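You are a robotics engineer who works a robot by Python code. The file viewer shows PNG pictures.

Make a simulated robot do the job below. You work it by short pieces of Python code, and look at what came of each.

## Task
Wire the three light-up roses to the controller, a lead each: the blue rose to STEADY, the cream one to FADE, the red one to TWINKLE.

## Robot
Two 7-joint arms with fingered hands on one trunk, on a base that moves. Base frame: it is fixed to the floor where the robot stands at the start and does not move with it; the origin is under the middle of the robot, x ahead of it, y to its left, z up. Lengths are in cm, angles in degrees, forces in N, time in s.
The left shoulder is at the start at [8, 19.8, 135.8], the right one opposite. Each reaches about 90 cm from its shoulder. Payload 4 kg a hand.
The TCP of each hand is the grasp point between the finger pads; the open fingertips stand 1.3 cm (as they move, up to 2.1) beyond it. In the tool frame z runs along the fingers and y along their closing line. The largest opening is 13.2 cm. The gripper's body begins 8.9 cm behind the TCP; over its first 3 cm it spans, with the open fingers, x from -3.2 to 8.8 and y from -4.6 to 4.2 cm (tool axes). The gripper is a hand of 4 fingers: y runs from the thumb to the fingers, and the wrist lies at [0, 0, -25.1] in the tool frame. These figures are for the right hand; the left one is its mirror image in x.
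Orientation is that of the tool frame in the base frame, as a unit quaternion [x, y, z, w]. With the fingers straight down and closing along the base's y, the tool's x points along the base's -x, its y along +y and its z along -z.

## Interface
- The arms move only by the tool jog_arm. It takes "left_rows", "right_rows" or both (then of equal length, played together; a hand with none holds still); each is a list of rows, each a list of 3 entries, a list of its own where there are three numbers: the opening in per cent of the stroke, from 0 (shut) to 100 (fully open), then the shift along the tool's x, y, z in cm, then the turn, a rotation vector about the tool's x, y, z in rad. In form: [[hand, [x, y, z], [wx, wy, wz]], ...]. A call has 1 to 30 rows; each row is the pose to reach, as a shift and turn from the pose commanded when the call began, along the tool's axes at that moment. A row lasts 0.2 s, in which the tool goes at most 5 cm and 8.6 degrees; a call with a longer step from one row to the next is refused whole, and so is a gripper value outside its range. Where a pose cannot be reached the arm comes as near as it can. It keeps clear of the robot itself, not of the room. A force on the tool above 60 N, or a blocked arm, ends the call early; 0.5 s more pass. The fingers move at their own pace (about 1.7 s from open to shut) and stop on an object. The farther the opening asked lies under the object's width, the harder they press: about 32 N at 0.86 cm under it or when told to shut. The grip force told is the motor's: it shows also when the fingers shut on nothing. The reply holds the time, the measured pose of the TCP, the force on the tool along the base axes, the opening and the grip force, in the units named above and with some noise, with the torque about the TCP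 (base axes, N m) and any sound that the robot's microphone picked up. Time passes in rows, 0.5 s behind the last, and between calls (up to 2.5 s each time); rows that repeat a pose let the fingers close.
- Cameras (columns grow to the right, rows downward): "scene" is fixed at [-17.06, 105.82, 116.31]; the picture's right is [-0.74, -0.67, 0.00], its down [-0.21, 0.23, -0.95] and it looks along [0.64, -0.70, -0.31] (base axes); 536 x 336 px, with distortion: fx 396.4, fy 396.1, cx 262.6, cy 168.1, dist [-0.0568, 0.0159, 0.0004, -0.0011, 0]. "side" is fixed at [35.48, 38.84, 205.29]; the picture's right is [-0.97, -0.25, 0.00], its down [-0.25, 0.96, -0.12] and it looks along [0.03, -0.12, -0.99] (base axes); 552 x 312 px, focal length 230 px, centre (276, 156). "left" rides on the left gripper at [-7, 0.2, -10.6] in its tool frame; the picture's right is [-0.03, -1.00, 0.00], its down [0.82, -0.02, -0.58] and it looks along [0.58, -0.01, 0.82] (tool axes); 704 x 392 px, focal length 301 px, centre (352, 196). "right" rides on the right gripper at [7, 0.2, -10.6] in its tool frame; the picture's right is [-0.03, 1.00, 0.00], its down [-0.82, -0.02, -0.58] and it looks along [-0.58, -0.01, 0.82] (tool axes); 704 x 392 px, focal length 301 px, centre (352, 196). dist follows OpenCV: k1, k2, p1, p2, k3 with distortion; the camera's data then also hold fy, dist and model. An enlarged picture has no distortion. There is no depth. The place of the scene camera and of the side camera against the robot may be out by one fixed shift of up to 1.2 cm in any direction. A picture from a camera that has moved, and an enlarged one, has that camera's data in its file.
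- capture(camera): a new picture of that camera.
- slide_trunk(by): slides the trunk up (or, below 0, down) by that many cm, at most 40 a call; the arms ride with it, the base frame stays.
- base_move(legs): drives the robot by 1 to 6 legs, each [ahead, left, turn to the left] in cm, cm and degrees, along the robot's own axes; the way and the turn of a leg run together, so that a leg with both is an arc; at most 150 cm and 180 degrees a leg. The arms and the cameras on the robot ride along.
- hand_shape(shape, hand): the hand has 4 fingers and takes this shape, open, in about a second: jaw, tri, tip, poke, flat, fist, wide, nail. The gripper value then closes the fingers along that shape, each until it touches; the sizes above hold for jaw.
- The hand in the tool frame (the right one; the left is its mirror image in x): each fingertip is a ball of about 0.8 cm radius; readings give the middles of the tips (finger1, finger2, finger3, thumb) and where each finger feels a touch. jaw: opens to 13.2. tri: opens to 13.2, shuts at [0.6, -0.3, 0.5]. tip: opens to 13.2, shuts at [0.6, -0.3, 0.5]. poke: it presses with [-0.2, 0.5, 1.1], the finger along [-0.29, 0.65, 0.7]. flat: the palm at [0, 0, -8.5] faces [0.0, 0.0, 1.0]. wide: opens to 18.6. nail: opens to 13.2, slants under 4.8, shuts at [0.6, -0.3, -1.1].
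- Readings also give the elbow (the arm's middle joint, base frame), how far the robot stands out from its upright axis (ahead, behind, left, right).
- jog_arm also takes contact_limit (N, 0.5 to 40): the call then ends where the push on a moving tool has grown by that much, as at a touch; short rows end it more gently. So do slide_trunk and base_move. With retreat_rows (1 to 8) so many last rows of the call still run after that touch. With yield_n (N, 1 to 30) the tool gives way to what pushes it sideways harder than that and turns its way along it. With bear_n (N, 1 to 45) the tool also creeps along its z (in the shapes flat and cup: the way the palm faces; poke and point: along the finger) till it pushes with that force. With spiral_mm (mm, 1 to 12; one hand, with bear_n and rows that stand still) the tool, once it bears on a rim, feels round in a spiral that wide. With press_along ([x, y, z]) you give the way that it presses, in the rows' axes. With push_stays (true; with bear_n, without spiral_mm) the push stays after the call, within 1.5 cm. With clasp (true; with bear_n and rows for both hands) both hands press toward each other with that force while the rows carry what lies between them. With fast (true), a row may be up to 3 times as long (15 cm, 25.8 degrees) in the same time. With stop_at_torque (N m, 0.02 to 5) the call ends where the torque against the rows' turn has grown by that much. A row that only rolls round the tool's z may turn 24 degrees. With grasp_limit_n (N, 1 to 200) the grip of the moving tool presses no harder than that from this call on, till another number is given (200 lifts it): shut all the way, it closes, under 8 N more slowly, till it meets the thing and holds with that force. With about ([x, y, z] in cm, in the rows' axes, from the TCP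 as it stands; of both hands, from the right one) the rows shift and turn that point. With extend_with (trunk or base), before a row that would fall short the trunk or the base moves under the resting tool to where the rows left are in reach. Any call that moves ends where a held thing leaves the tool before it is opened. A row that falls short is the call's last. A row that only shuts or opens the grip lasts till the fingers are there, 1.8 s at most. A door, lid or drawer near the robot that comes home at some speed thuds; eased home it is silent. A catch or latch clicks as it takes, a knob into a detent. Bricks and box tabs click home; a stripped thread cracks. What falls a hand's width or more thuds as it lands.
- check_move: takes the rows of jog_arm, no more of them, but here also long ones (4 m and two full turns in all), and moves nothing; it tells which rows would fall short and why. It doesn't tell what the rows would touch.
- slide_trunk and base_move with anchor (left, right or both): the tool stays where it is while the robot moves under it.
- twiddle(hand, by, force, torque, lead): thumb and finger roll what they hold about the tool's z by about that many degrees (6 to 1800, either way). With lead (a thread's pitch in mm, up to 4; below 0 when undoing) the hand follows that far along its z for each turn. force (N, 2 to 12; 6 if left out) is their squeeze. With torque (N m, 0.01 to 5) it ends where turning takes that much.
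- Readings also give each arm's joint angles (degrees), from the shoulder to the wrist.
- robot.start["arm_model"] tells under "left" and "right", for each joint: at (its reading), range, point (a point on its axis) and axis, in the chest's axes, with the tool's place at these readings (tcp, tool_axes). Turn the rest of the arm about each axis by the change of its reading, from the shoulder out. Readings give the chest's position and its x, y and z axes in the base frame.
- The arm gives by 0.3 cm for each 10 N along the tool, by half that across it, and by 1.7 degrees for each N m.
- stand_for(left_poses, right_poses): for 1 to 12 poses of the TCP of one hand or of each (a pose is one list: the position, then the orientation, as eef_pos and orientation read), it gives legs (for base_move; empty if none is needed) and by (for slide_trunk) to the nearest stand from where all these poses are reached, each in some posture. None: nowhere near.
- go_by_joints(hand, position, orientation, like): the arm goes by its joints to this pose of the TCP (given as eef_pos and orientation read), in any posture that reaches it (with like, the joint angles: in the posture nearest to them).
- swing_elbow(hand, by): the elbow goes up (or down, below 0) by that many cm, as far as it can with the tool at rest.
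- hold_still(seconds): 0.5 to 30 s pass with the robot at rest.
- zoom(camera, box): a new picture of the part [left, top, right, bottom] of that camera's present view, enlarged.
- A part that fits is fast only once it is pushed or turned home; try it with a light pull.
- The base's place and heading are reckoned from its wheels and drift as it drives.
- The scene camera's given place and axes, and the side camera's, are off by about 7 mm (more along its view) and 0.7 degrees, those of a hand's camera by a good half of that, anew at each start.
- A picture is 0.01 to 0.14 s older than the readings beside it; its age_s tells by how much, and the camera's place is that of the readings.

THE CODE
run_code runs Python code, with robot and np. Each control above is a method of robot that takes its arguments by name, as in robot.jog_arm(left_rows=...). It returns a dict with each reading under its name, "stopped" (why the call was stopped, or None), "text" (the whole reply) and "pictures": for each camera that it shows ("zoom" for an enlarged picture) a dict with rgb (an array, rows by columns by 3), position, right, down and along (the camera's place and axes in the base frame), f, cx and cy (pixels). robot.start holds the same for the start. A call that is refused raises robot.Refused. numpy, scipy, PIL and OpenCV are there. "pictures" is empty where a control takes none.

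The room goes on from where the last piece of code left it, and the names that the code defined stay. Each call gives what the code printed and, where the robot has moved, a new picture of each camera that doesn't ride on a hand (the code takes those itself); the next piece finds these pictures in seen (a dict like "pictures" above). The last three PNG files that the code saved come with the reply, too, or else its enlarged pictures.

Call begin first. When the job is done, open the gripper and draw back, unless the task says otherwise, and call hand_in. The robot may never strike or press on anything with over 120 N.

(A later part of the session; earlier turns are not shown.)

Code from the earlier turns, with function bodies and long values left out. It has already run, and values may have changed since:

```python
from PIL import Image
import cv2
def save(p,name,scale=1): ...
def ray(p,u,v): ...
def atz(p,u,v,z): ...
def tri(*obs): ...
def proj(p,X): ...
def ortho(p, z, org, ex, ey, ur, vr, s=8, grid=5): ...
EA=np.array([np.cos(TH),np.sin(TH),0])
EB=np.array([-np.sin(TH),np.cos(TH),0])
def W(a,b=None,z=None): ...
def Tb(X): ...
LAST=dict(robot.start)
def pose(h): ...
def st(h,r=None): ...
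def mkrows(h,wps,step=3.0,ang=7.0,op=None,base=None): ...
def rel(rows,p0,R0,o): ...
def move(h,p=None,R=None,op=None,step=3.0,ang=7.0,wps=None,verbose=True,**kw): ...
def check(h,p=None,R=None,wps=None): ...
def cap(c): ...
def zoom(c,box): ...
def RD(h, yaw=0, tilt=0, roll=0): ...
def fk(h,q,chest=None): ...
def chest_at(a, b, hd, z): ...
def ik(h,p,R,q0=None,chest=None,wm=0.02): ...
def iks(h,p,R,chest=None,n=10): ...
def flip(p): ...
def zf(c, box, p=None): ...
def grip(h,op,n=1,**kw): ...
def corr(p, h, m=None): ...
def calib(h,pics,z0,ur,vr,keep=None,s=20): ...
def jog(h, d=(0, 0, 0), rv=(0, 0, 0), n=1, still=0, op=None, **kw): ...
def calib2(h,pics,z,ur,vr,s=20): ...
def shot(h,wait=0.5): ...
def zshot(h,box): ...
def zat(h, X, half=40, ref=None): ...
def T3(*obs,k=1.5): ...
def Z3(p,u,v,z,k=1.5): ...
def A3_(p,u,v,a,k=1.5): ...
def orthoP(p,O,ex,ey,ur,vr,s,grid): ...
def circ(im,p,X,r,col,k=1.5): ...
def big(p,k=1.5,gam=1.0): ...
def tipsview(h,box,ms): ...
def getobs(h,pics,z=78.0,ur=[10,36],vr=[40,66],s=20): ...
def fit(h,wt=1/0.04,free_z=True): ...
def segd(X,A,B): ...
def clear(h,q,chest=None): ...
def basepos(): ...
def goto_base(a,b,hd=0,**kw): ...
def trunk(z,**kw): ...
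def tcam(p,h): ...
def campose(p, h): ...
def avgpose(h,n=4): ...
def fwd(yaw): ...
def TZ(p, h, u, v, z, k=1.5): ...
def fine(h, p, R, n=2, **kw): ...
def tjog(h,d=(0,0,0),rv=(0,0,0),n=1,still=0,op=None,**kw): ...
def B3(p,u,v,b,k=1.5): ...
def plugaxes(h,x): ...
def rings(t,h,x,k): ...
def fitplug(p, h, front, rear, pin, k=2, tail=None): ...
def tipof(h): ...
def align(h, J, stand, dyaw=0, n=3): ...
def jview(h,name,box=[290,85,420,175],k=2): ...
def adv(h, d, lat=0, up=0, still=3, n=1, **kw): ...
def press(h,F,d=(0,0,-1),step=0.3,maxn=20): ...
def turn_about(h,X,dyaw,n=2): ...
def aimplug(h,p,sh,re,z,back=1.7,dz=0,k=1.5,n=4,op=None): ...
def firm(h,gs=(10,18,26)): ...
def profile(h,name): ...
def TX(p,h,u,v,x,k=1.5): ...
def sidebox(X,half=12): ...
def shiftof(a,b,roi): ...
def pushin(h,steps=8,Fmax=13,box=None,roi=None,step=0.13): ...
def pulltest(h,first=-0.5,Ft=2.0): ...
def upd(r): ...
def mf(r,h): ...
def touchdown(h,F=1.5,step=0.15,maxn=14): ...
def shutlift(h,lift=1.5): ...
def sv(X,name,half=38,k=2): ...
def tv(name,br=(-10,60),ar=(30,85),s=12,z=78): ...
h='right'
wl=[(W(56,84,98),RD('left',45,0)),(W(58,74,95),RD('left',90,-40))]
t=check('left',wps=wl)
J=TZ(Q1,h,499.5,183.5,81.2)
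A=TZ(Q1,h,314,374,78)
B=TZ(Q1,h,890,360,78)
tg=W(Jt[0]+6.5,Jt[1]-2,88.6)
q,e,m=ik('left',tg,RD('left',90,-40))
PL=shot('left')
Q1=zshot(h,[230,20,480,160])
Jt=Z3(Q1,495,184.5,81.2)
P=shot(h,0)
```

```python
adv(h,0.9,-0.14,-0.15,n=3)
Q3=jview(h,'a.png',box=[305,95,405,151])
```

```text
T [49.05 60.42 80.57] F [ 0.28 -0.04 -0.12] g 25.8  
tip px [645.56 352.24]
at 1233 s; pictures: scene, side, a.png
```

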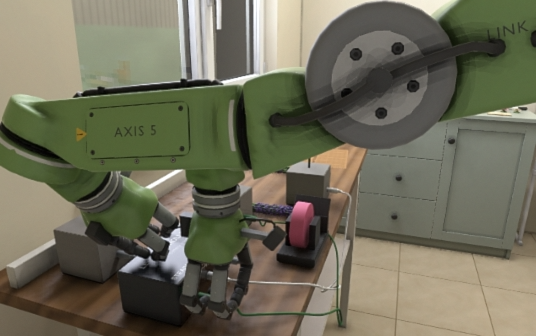

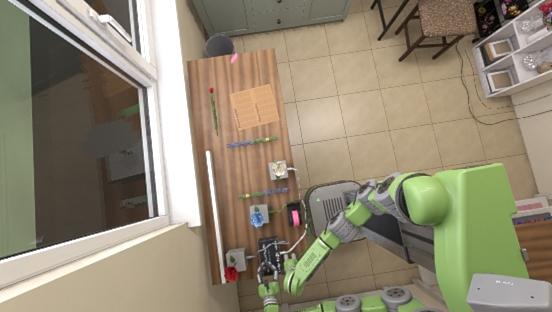

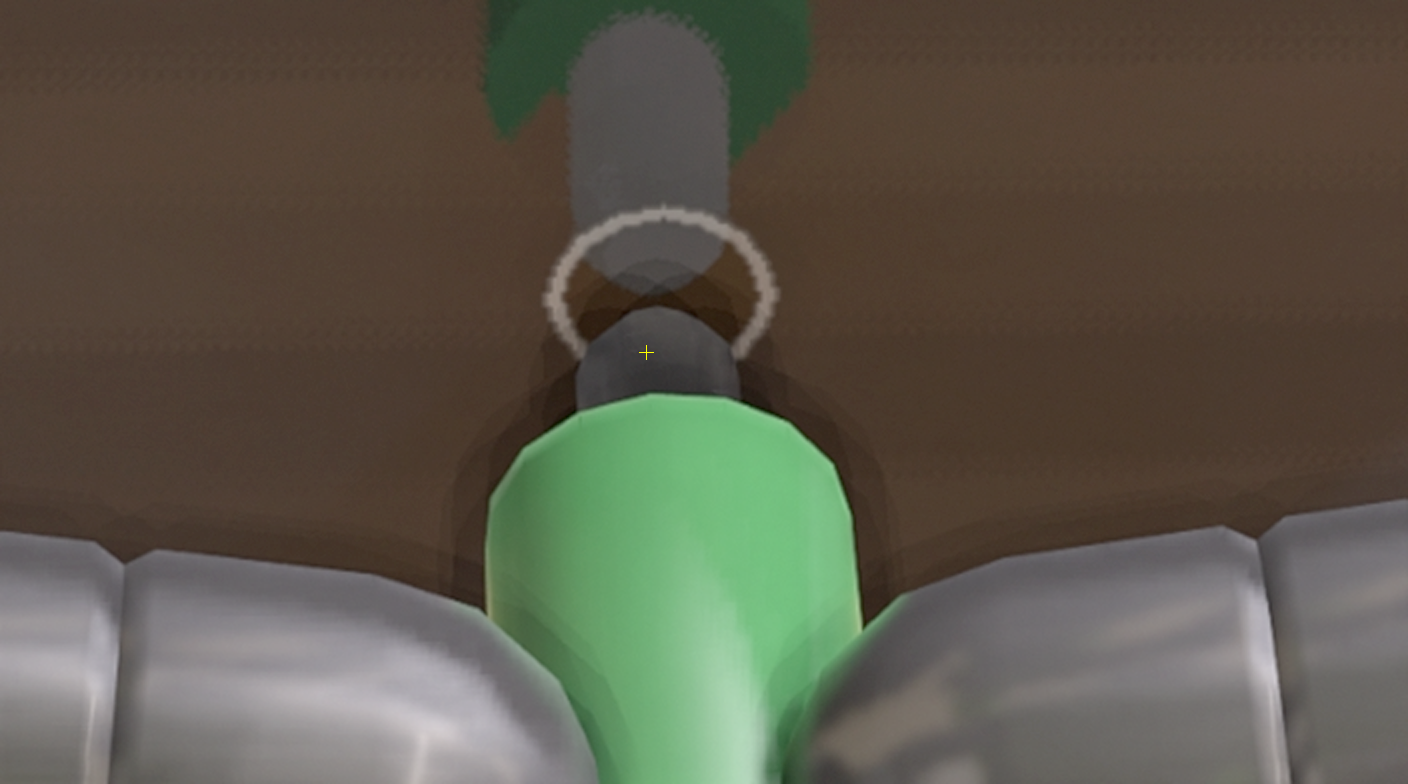

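```python
adv(h,0.15,-0.03,0.0)
for i in range(6):
    F=adv(h,0.15)
    if F[0]<-2: break
Q3=jview(h,'b.png',box=[305,95,405,151])
pushin(h,13,13)
Q3=jview(h,'a.png',box=[305,95,405,151])
print(mf(LAST,'left'))
```

```text
T [49.22 60.57 80.58] F [-0.24  0.27 -0.3 ] g 26.0  
T [49.22 60.56 80.53] F [-0.63 -0.14  0.21] g 26.0  
T [49.48 60.4  80.55] F [-2.07  0.7  -0.22] g 26.1  
tip px [645.56 352.24]
T [49.55 60.46 80.46] F [-3.54  0.08 -0.52] g 25.4  
T [49.64 60.44 80.55] F [-4.6   0.09 -0.05] g 25.8  
T [49.82 60.37 80.48] F [-6.65 -0.34 -0.16] g 26.5  
T [49.88 60.38 80.47] F [-7.42 -0.48 -0.27] g 26.0  
T [49.78 60.42 80.43] F [-8.65  0.67  0.19] g 26.4  
T [49.84 60.44 80.41] F [-9.68 -0.52  0.72] g 26.2  
T [50.03 60.38 80.55] F [-8.36  0.27  1.14] g 25.7  
T [50.19 60.41 80.5 ] F [-8.26 -0.33  1.14] g 26.0  ['heard: snap']
T [50.5  60.49 80.45] F [-9.28  0.42  1.43] g 26.6  
T [50.54 60.5  80.45] F [-13.87   0.41   2.06] g 25.7  
tip px [645.56 352.24]
[ 0.26 -0.55 18.07]
at 1246 s; pictures: scene, side, b.png, a.png
```

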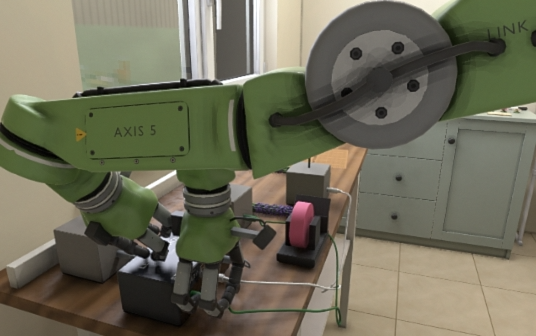

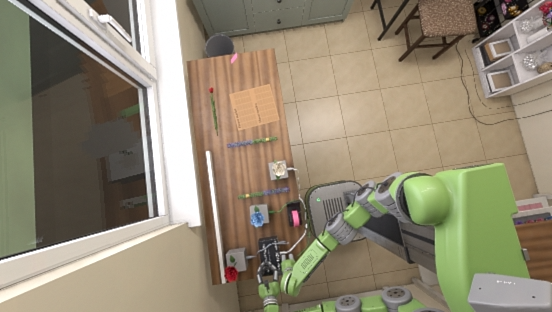

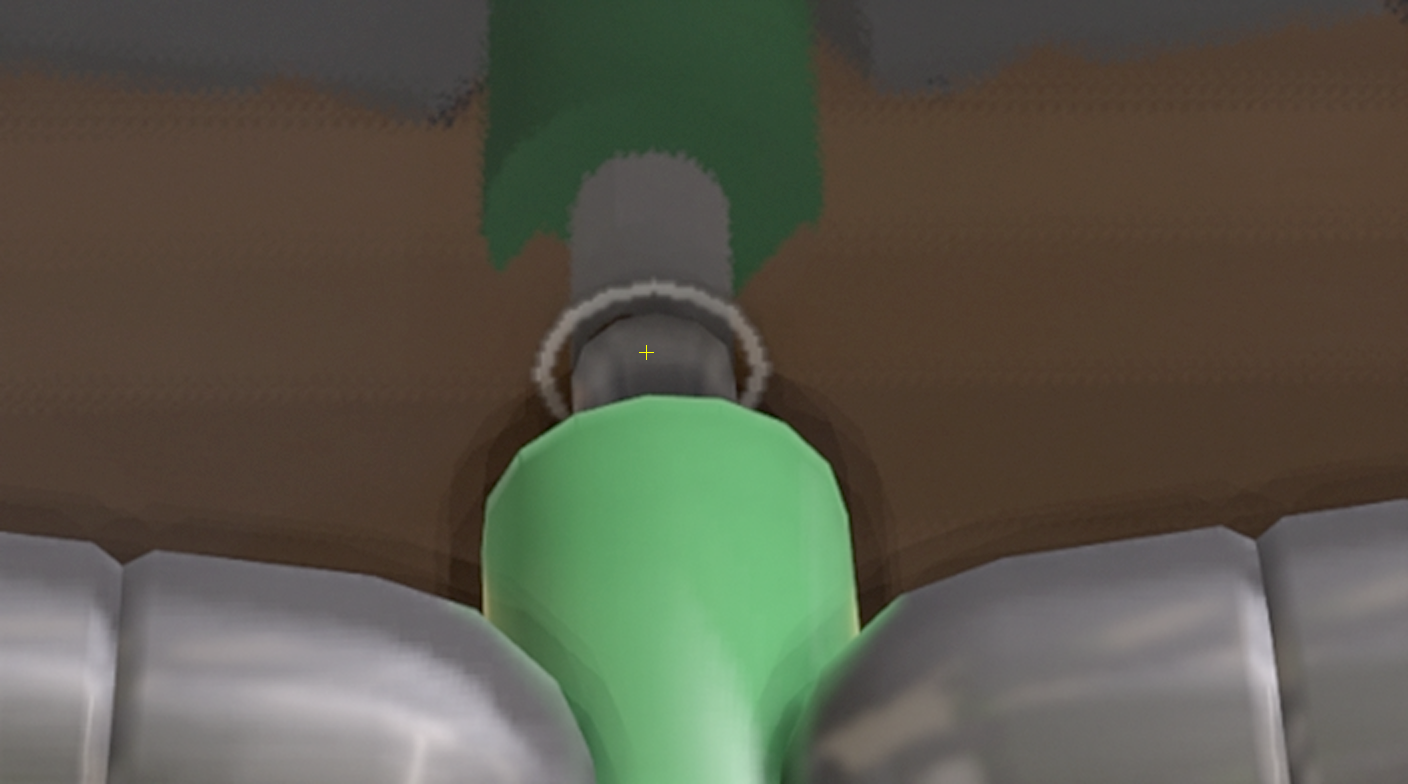

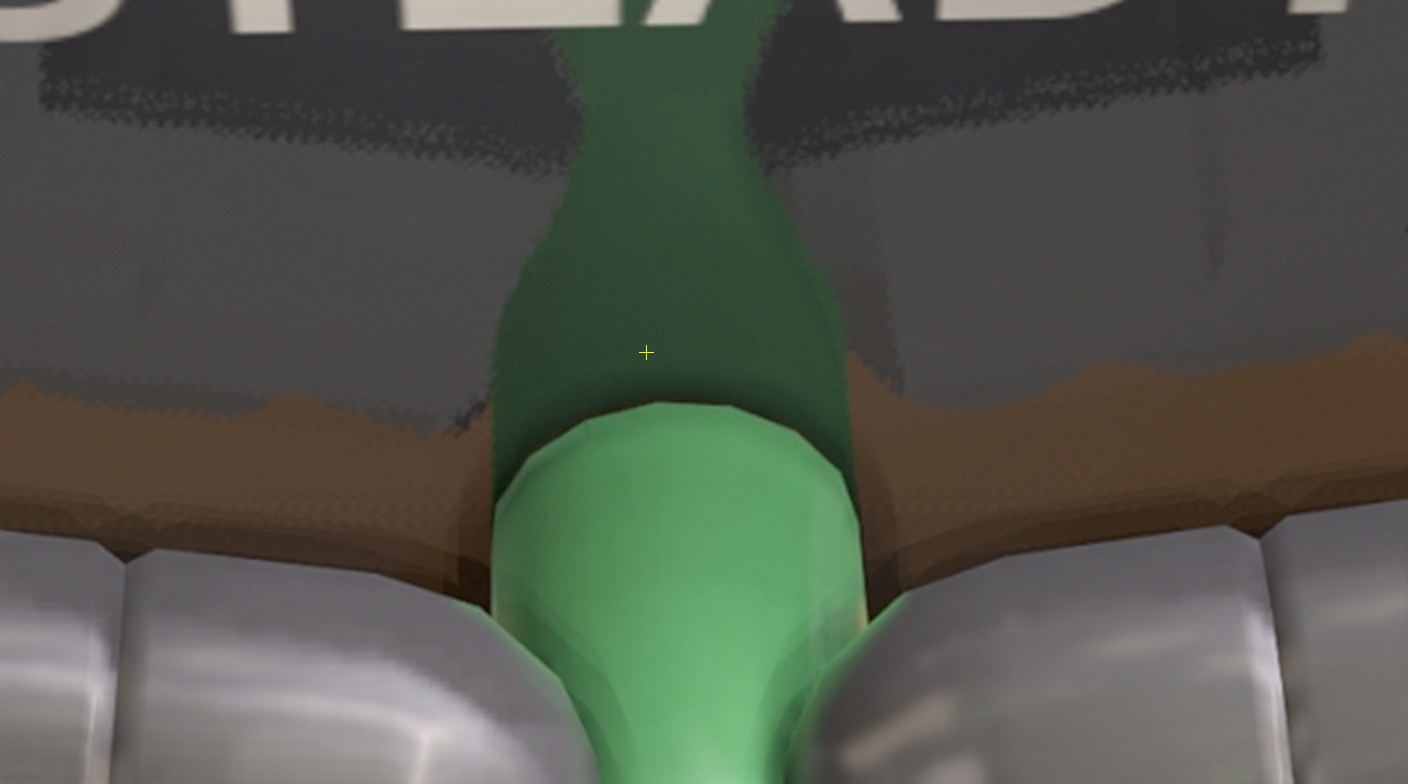

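```python
pulltest(h)
r=grip(h,15,n=4);print(mf(r,h))
r=jog(h,(-0.3,0,2.5),n=5,contact_limit=4);print(r['stopped'],mf(r,h))
r=jog(h,(-7,-2,5),n=5,contact_limit=4);print(r['stopped'])
r=jog('left',(0,0,1.5),n=3);r=jog('left',(0,3,4),n=3)
grip(h,45,n=2)
P=shot(h);Image.fromarray(big(P)).save('c.png')
PL=shot('left',0);Image.fromarray(big(PL)).save('b.png')
```

```text
T [50.51 60.51 80.47] F [-3.63 -0.57  0.79] g 26.2  
T [50.5  60.52 80.49] F [ 0.23 -1.19  0.05] g 26.1  
T [50.3  60.51 80.67] F [ 5.33 -1.8  -1.05] g 26.1  
T [50.3  60.51 80.67] F [ 3.73 -1.04 -1.22] g 25.8  
T [50.32 60.47 80.63] F [0.46 0.25 1.  ] g 27.0  
[-0.11  0.12  0.36]
None [ 0.1 -0.7 -0.2]
None
at 1264 s; pictures: scene, side, c.png, b.png
```

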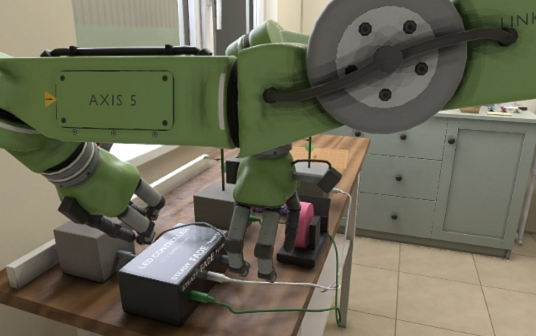

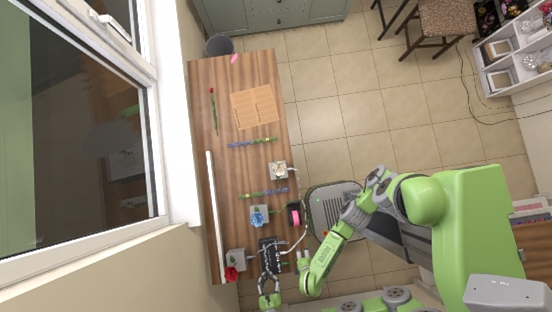

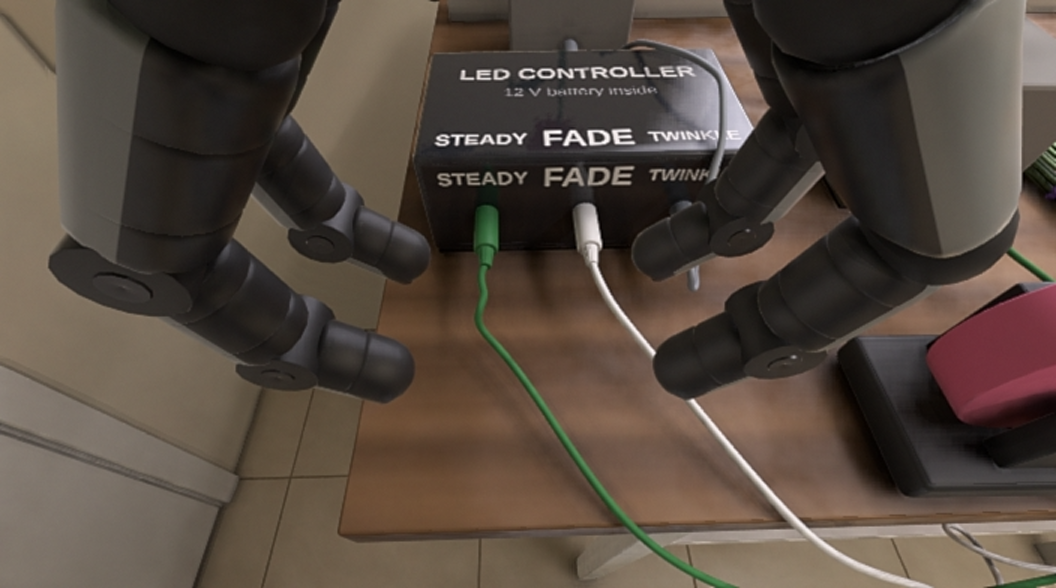

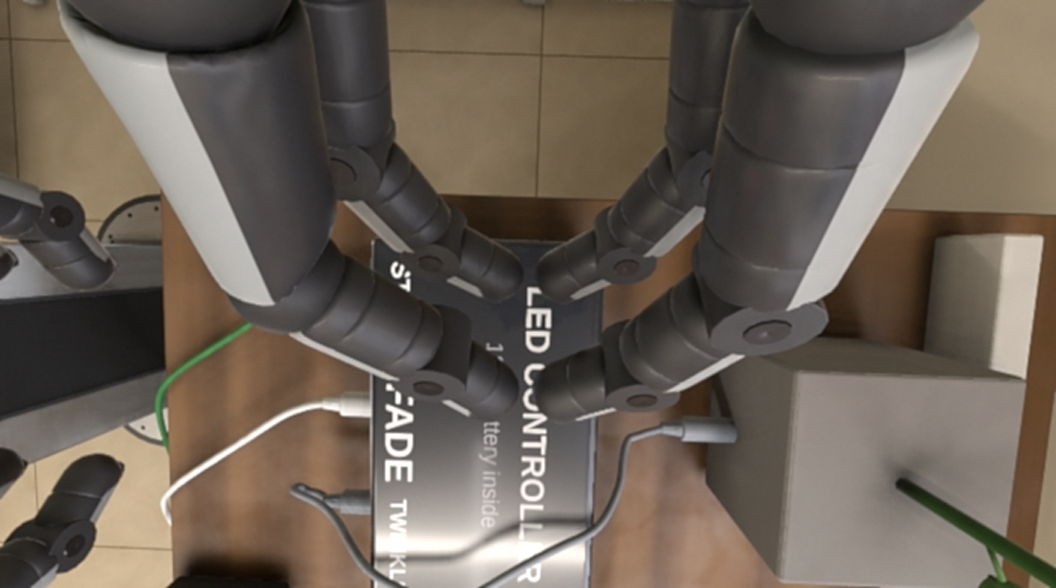

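```python
wl=[(W(58,74,95),RD('left',90,-40)),(W(56,84,98),RD('left',45,0)),(W(54,85,106),RD('left',0,35)),(W(52,80,112),RD('left',0,40))]
t=check('left',wps=wl);print(t)
if t.startswith('every'): r=move('left',wps=wl,step=3,ang=7)
r=move(h,W(43,56,95),RD(h,0,5),step=2)
goto_base(-7,47,0.3)
upd(robot.hand_shape(shape='jaw',hand='right'));grip(h,36,n=2)
wr=[(W(30,40,92),RD(h,0,5)),(W(30,37,86),RD(h,0,5))]
t=check(h,wps=wr);print(t)
if t.startswith('every'): r=move(h,wps=wr,step=2)
P=shot(h);Image.fromarray(big(P)).save('c.png')
sv((42,38,80),'a.png',half=55);
```

```text
every row is in reach
left fingertips at the last pose, as now bent (base frame): [[15.7, 92.7, 110.5], [18.2, 93.7, 112.9], [17.5, 95.5, 112.9], [14.9, 94.4, 110.5]]
left T [ 51.93  80.11 112.16] x [0.77 0.   0.64] z [ 0.64  0.01 -0.77] F [-0.39 -0.16 -0.2 ] w 0.13 g 0.1 stop None t 1269.2
right T [42.84 56.   94.98] x [-1.    0.   -0.09] z [ 0.09  0.01 -1.  ] F [-0.26  0.66  0.  ] w 5.89 g 0.1 stop None t 1270.5
base [-7.15 46.89  0.4 ] None
every row is in reach
right fingertips at the last pose, as now bent (base frame): [[10.2, 48.1, 85.4], [13.4, 49.5, 85.7], [15.9, 43.8, 85.7], [12.5, 42.2, 85.4]]
right T [30.12 37.02 86.08] x [-1.   -0.   -0.09] z [ 0.09  0.   -1.  ] F [ 1.17 -0.07  0.2 ] w 4.74 g 0.1 stop None t 1278.3
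at 1279 s; pictures: scene, side, c.png, a.png
```

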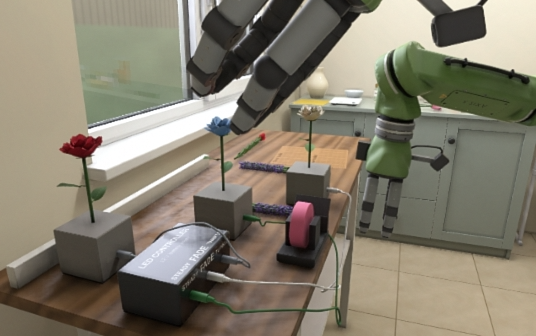

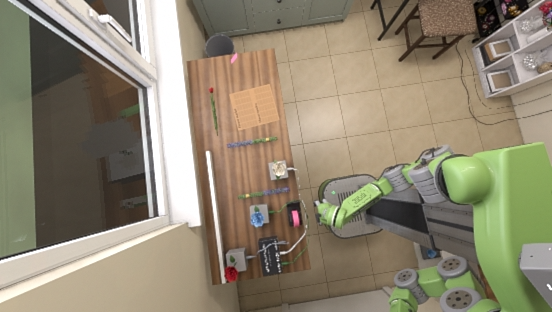

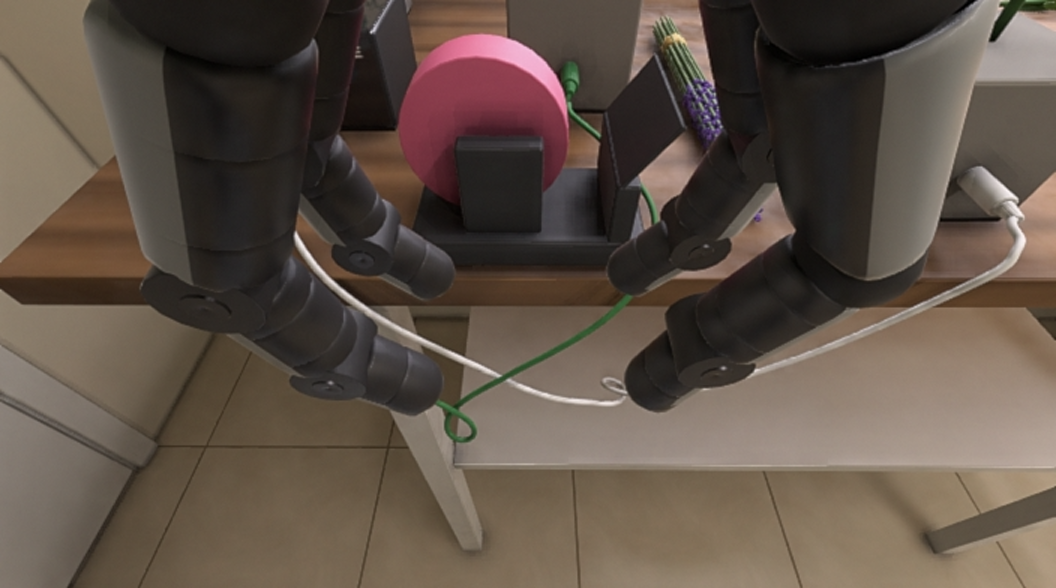

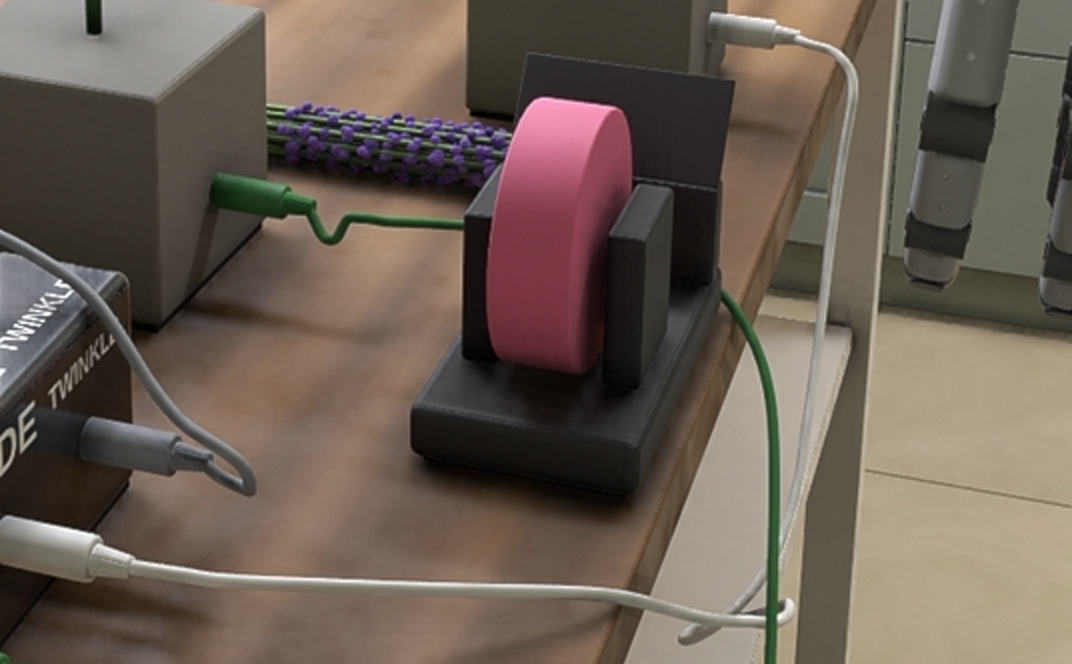

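```python
for nm,u,v,z in [('base front',470,266,78),('base front',600,266,78),('base top R back',640,170,79.8),('base top L back',425,186,79.8),('edge',530,281,78),('pot foot',590,114,78),('cheek top',500,152,85)]:
    print(nm,Z3(P,u,v,z))
SD0=cap('side');ZD0=zoom('side',sidebox(W(45,38,82),22))
r=move(h,W(33.5,37.2,79.55),RD(h,0,5),step=0.8,contact_limit=3)
print([Tb(pose(h)[0]+pose(h)[1]@np.array(t)) for t in LAST[h+'_fingertips']])
P=shot(h);Image.fromarray(big(P)).save('c.png')
sv((40,38,80),'a.png',half=45);
```

```text
base front [39.39 40.28 78.  ]
base front [39.23 33.22 78.  ]
base top R back [45.42 30.27 79.8 ]
base top L back [44.15 43.02 79.8 ]
edge [38.22 37.04 78.  ]
pot foot [55.5  32.02 78.  ]
cheek top [39.34 38.29 85.  ]
right T [33.36 37.14 79.51] x [-1.    0.   -0.09] z [ 0.09 -0.   -1.  ] F [0.28 0.64 0.5 ] w 4.74 g 0.0 stop None t 1282.1
[array([31.68, 40.38, 78.9 ]), array([35.17, 40.29, 79.12]), array([35.15, 34.06, 79.15]), array([31.5 , 33.91, 78.82])]
at 1283 s; pictures: scene, side, c.png, a.png
```

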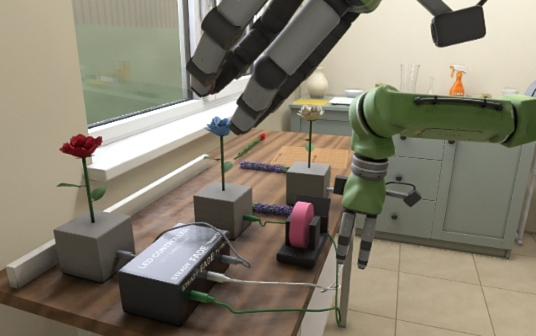

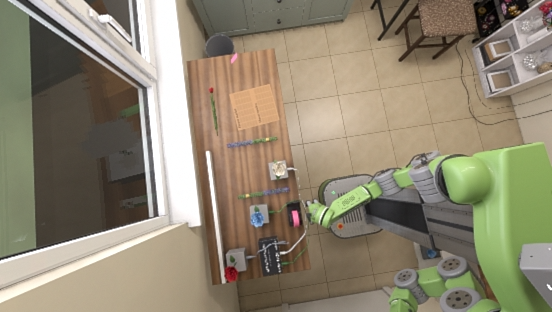

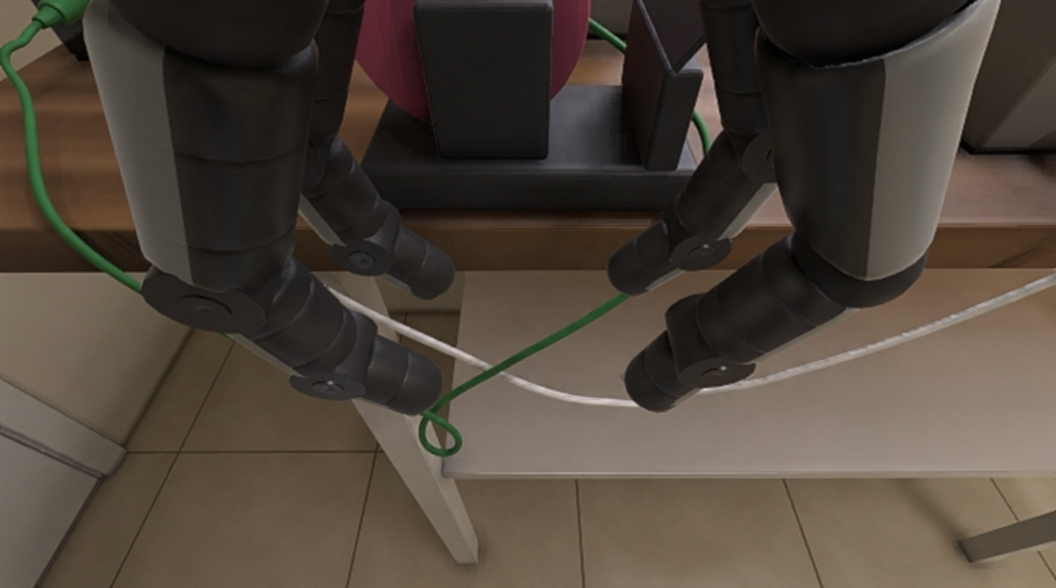

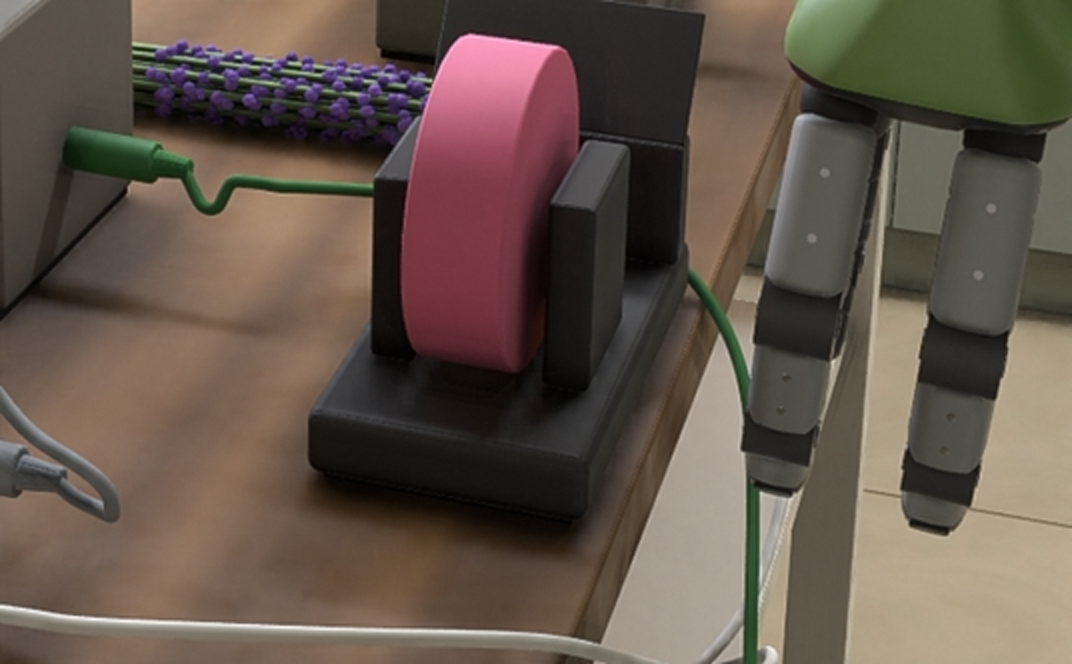

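```python
jog(h,(0,0,0.25),still=1)
r=jog(h,(2.6,0,0),n=6,still=2,contact_limit=3);print(r['stopped'],Tb(pose(h)[0]),Tb(mf(r,h)))
a0=None
for i in range(12):
    r=jog(h,(0.35,0,0),n=2,still=3);F=Tb(mf(r,h));T=Tb(pose(h)[0]);print(T,F,r['stopped'] or '',r.get(h+'_touch'))
    if a0 is None and F[0]<-3: a0=T[0]
    if F[0]<-26 or r['stopped'] or (a0 and T[0]>a0+1.8): break
P=shot(h);Image.fromarray(big(P)).save('c.png')
sv((44,38,80),'a.png',half=45);
```

```text
None [36.06 37.09 79.88] [0.17 0.24 0.2 ]
[36.3  37.19 79.76] [ 0.53  0.21 -0.14]  None
[36.56 37.17 79.8 ] [-3.69  0.79  0.25]  [None, None, [-2.48, -3.3, 0.3], None]
[36.77 37.16 79.7 ] [-9.58  0.96  1.32]  [None, [-2.53, 3.37, 0.32], [-2.46, -3.31, 0.39], None]
[37.03 37.25 79.66] [-11.61  -0.27   1.51]  [None, [-2.37, 3.23, 0.43], [-2.45, -3.34, 0.37], None]
[37.34 37.01 79.73] [-11.74  -0.96   1.67]  [None, [-2.48, 3.25, 0.42], [-2.42, -3.27, 0.39], None]
[37.66 37.03 79.62] [-10.96  -0.59   1.02]  [None, [-2.4, 3.23, 0.42], [-2.39, -3.38, 0.35], None]
[37.99 37.11 79.54] [-11.57  -0.29   0.93]  [None, [-2.44, 3.47, 0.38], [-2.46, -3.33, 0.27], None]
[38.39 37.14 79.61] [-11.81   0.18   1.94]  [None, [-2.35, 3.29, 0.38], [-2.54, -3.43, 0.39], None]
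at 1295 s; pictures: scene, side, c.png, a.png
```

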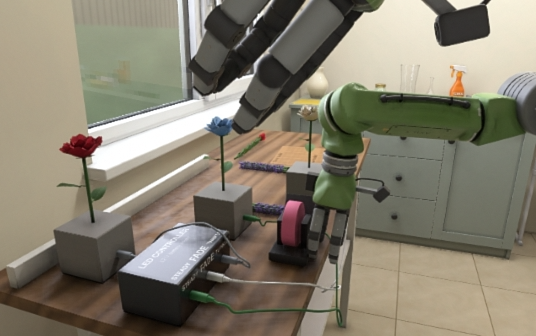

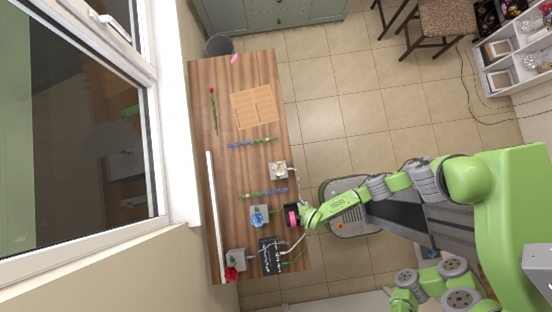

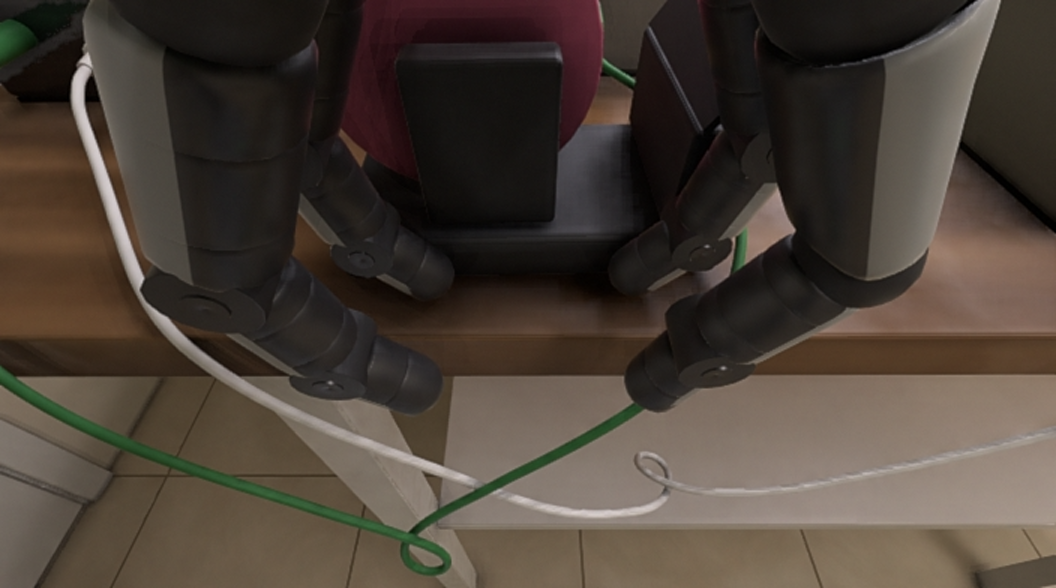

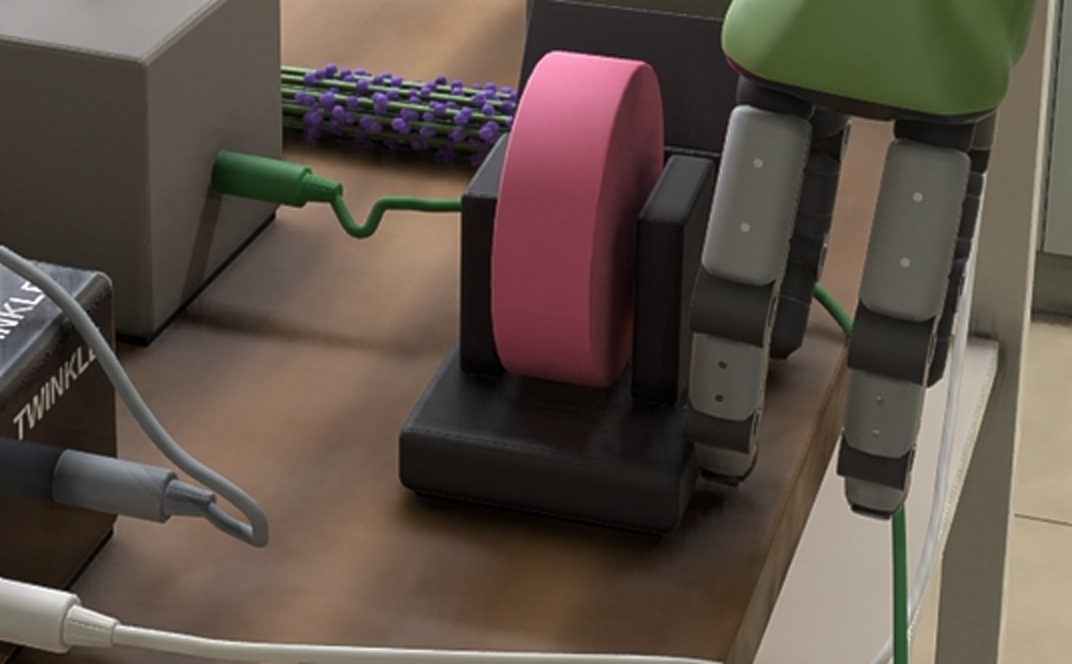

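```python
for i in range(8):
    r=jog(h,(0.33,0,0.07 if i<4 else 0.02),n=2,still=3);F=Tb(mf(r,h));T=Tb(pose(h)[0]);print(T,F,r['stopped'] or '')
    if F[0]<-16 or r['stopped'] or T[0]>40.45: break
r=jog(h,(-1.5,0,0.5),n=3,still=1)
r=jog(h,(-2,0,5),n=4,still=1,contact_limit=4);print(r['stopped'])
r=jog(h,(0,0,10),n=4,still=1)
P=shot(h);Image.fromarray(big(P)).save('c.png')
sv((46,38,80),'a.png',half=45);
```

```text
[38.67 37.19 79.62] [-10.62   0.29  -0.24] 
[38.99 37.14 79.76] [-9.35  0.43 -1.75] 
[39.47 37.11 79.71] [-9.26 -0.06 -2.38] 
[39.84 37.16 79.74] [-8.19 -0.42 -3.31] 
[39.98 37.09 79.64] [-9.63  0.42 -1.61] 
[40.46 37.2  79.77] [-8.58 -0.38 -2.08] 
None
at 1307 s; pictures: scene, side, c.png, a.png
```

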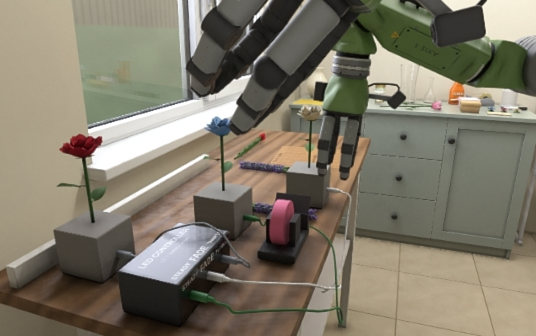

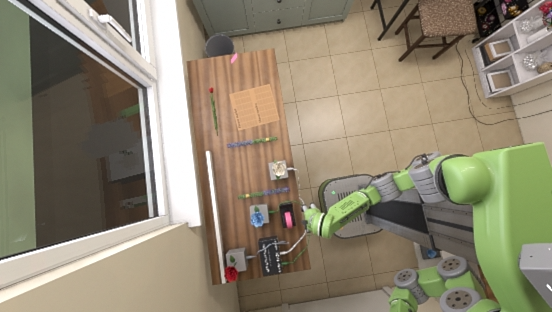

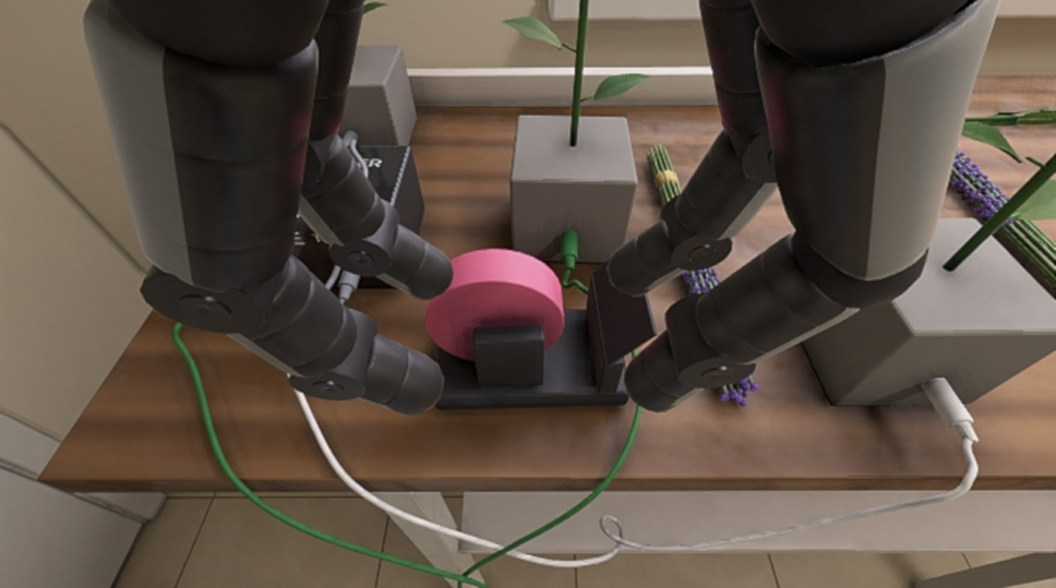

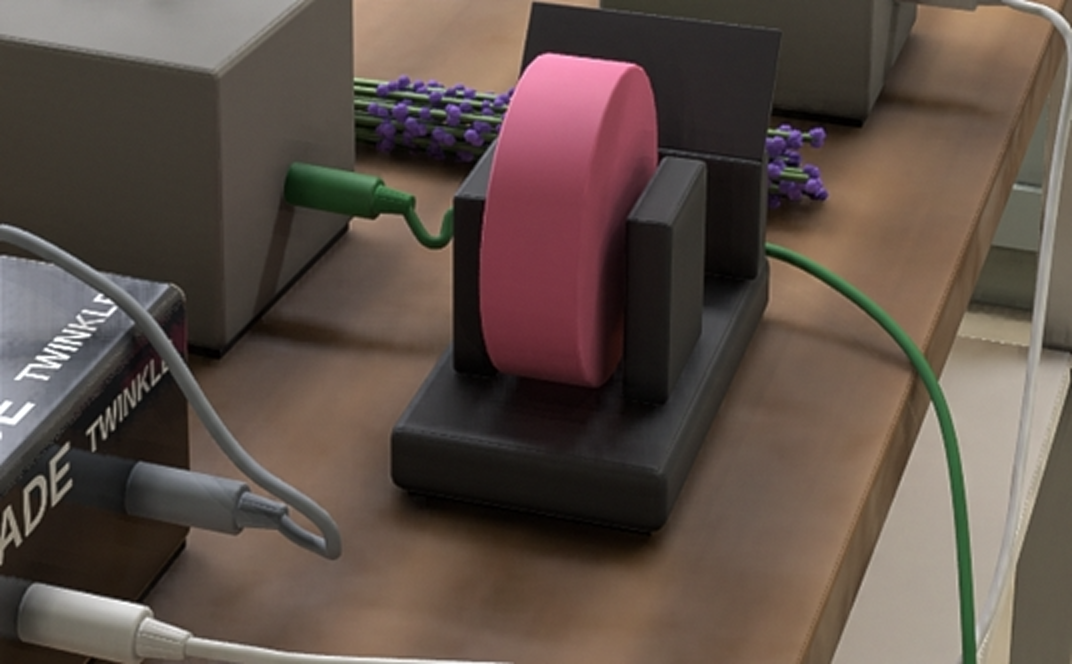

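```python
wr=[(W(37,32,110),RD('right',0,35))]
t=check('right',wps=wr);print(t)
if t.startswith('every'): move('right',wps=wr,step=2.5,ang=6)
goto_base(-13,40,0)
goto_base(-17,-5,0)
grip('left',100,n=2,grasp_limit_n=200);grip('right',100,n=2,grasp_limit_n=200)
st('left');st('right')
s0=robot.start['pictures']['side'];s1=cap('side')
a=ortho(s0,78,[0,0],-EB,EA,(-72,60),(28,92),8,10);b=ortho(s1,78,[0,0],-EB,EA,(-72,60),(28,92),8,10)
Image.fromarray(np.vstack([a,b])).save('a.png')
c0=robot.start['pictures']['scene'];c1=cap('scene')
Image.fromarray(np.vstack([big(c0,2)[200:],big(c1,2)[200:]])).save('b.png')
```

```text
every row is in reach
right fingertips at the last pose, as now bent (base frame): [[19.1, 46.4, 108.5], [21.8, 47.5, 110.6], [24.4, 41.7, 110.6], [21.6, 40.5, 108.5]]
right T [ 37.06  31.84 109.97] x [-0.82 -0.   -0.57] z [ 0.57 -0.   -0.82] F [0.62 0.17 0.2 ] w 4.74 g 0.1 stop None t 1309.3
base [-12.6   39.54   0.3 ] None
base [-17.54  -5.     0.4 ] None
left T [ 29.08  24.82 112.23] x [ 0.77 -0.    0.64] z [ 0.64  0.   -0.77] F [-0.32  0.03 -1.9 ] w 13.17 g 0.1 stop None t 1318.2
right T [ 26.62 -20.13 109.87] x [-0.82 -0.   -0.57] z [ 0.57  0.01 -0.82] F [-0.35  0.7  -1.  ] w 13.17 g 0.1 stop None t 1318.2
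at 1318 s; pictures: scene, side, a.png, b.png
```

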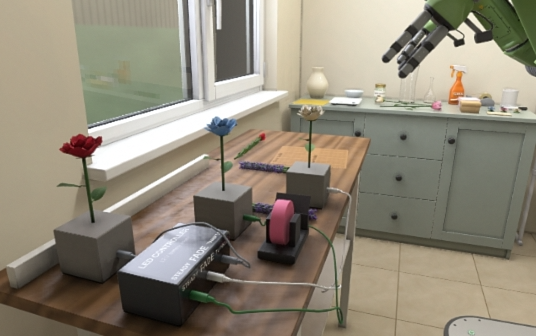

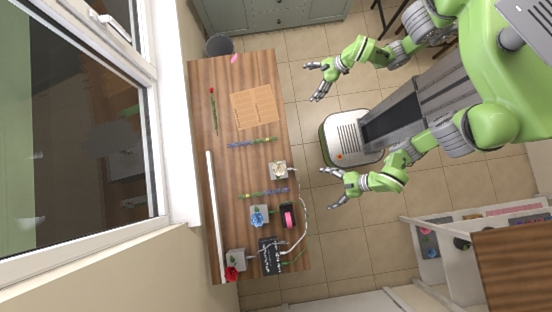

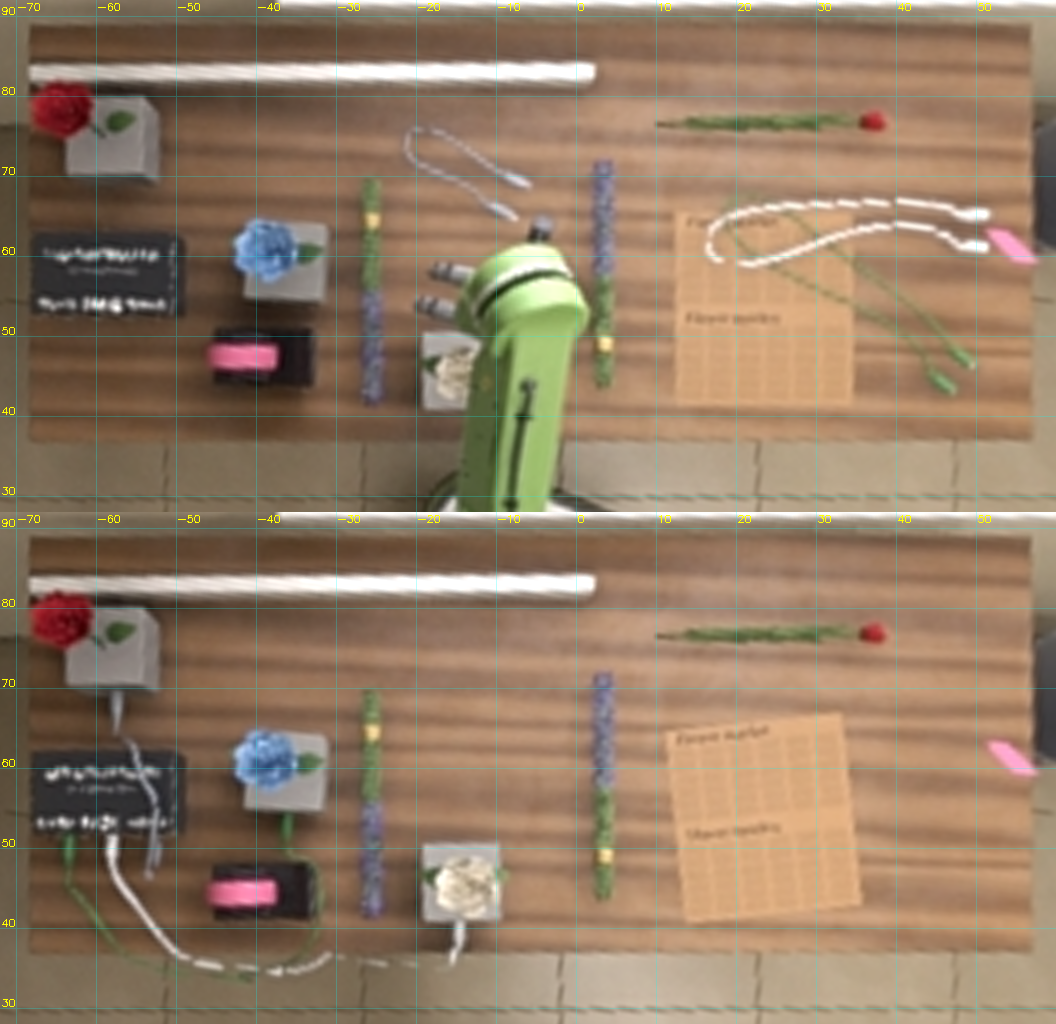

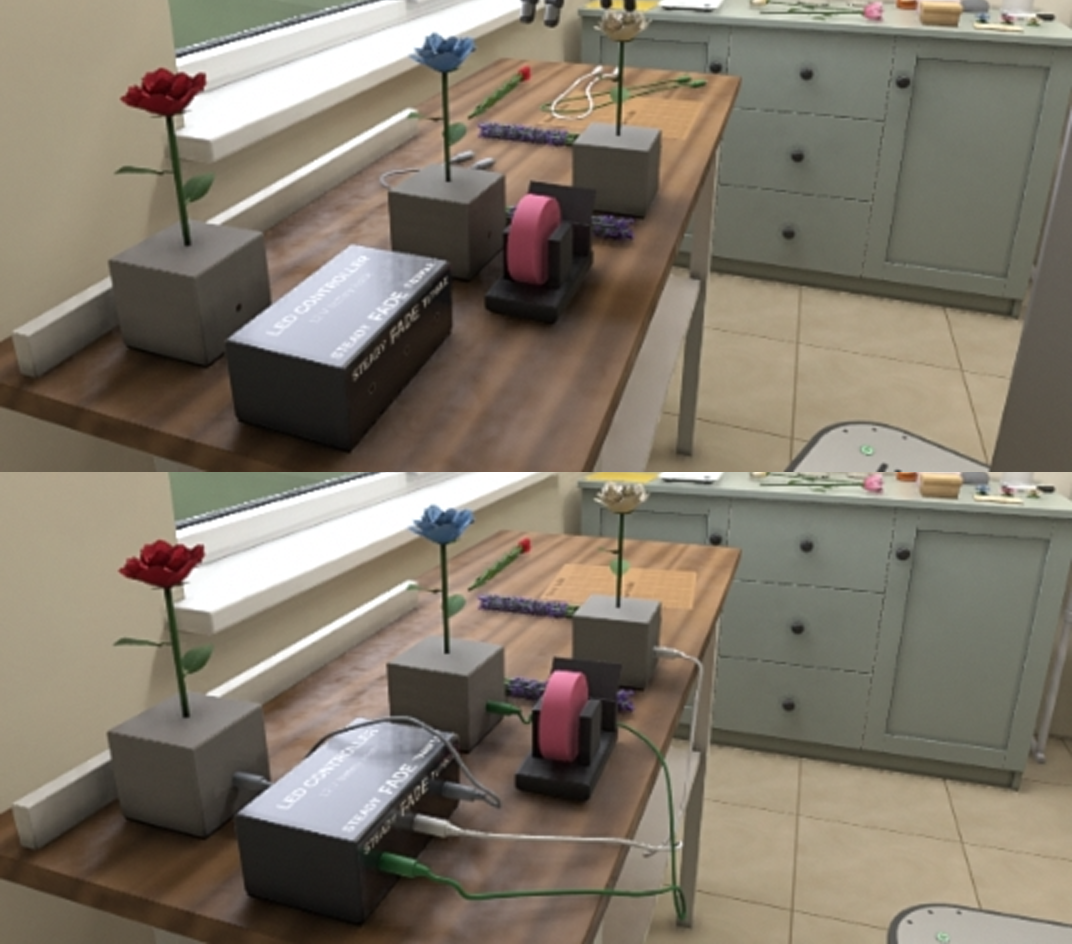

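```python
upd(robot.hold_still(seconds=3))
ims=[]
for box in ([100,235,164,275],[215,200,279,240],[305,172,369,212],[175,245,265,310]):
    Q=zoom('scene',box);ims.append(cv2.resize(big(Q,1,0.7),(640,400),interpolation=cv2.INTER_CUBIC))
Image.fromarray(np.vstack([np.hstack(ims[:2]),np.hstack(ims[2:])])).save('a.png')
Q=zoom('side',[215,155,325,285]);Image.fromarray(big(Q,2)).save('b.png')
```

```text
at 1321 s; pictures: scene, side, a.png, b.png
```

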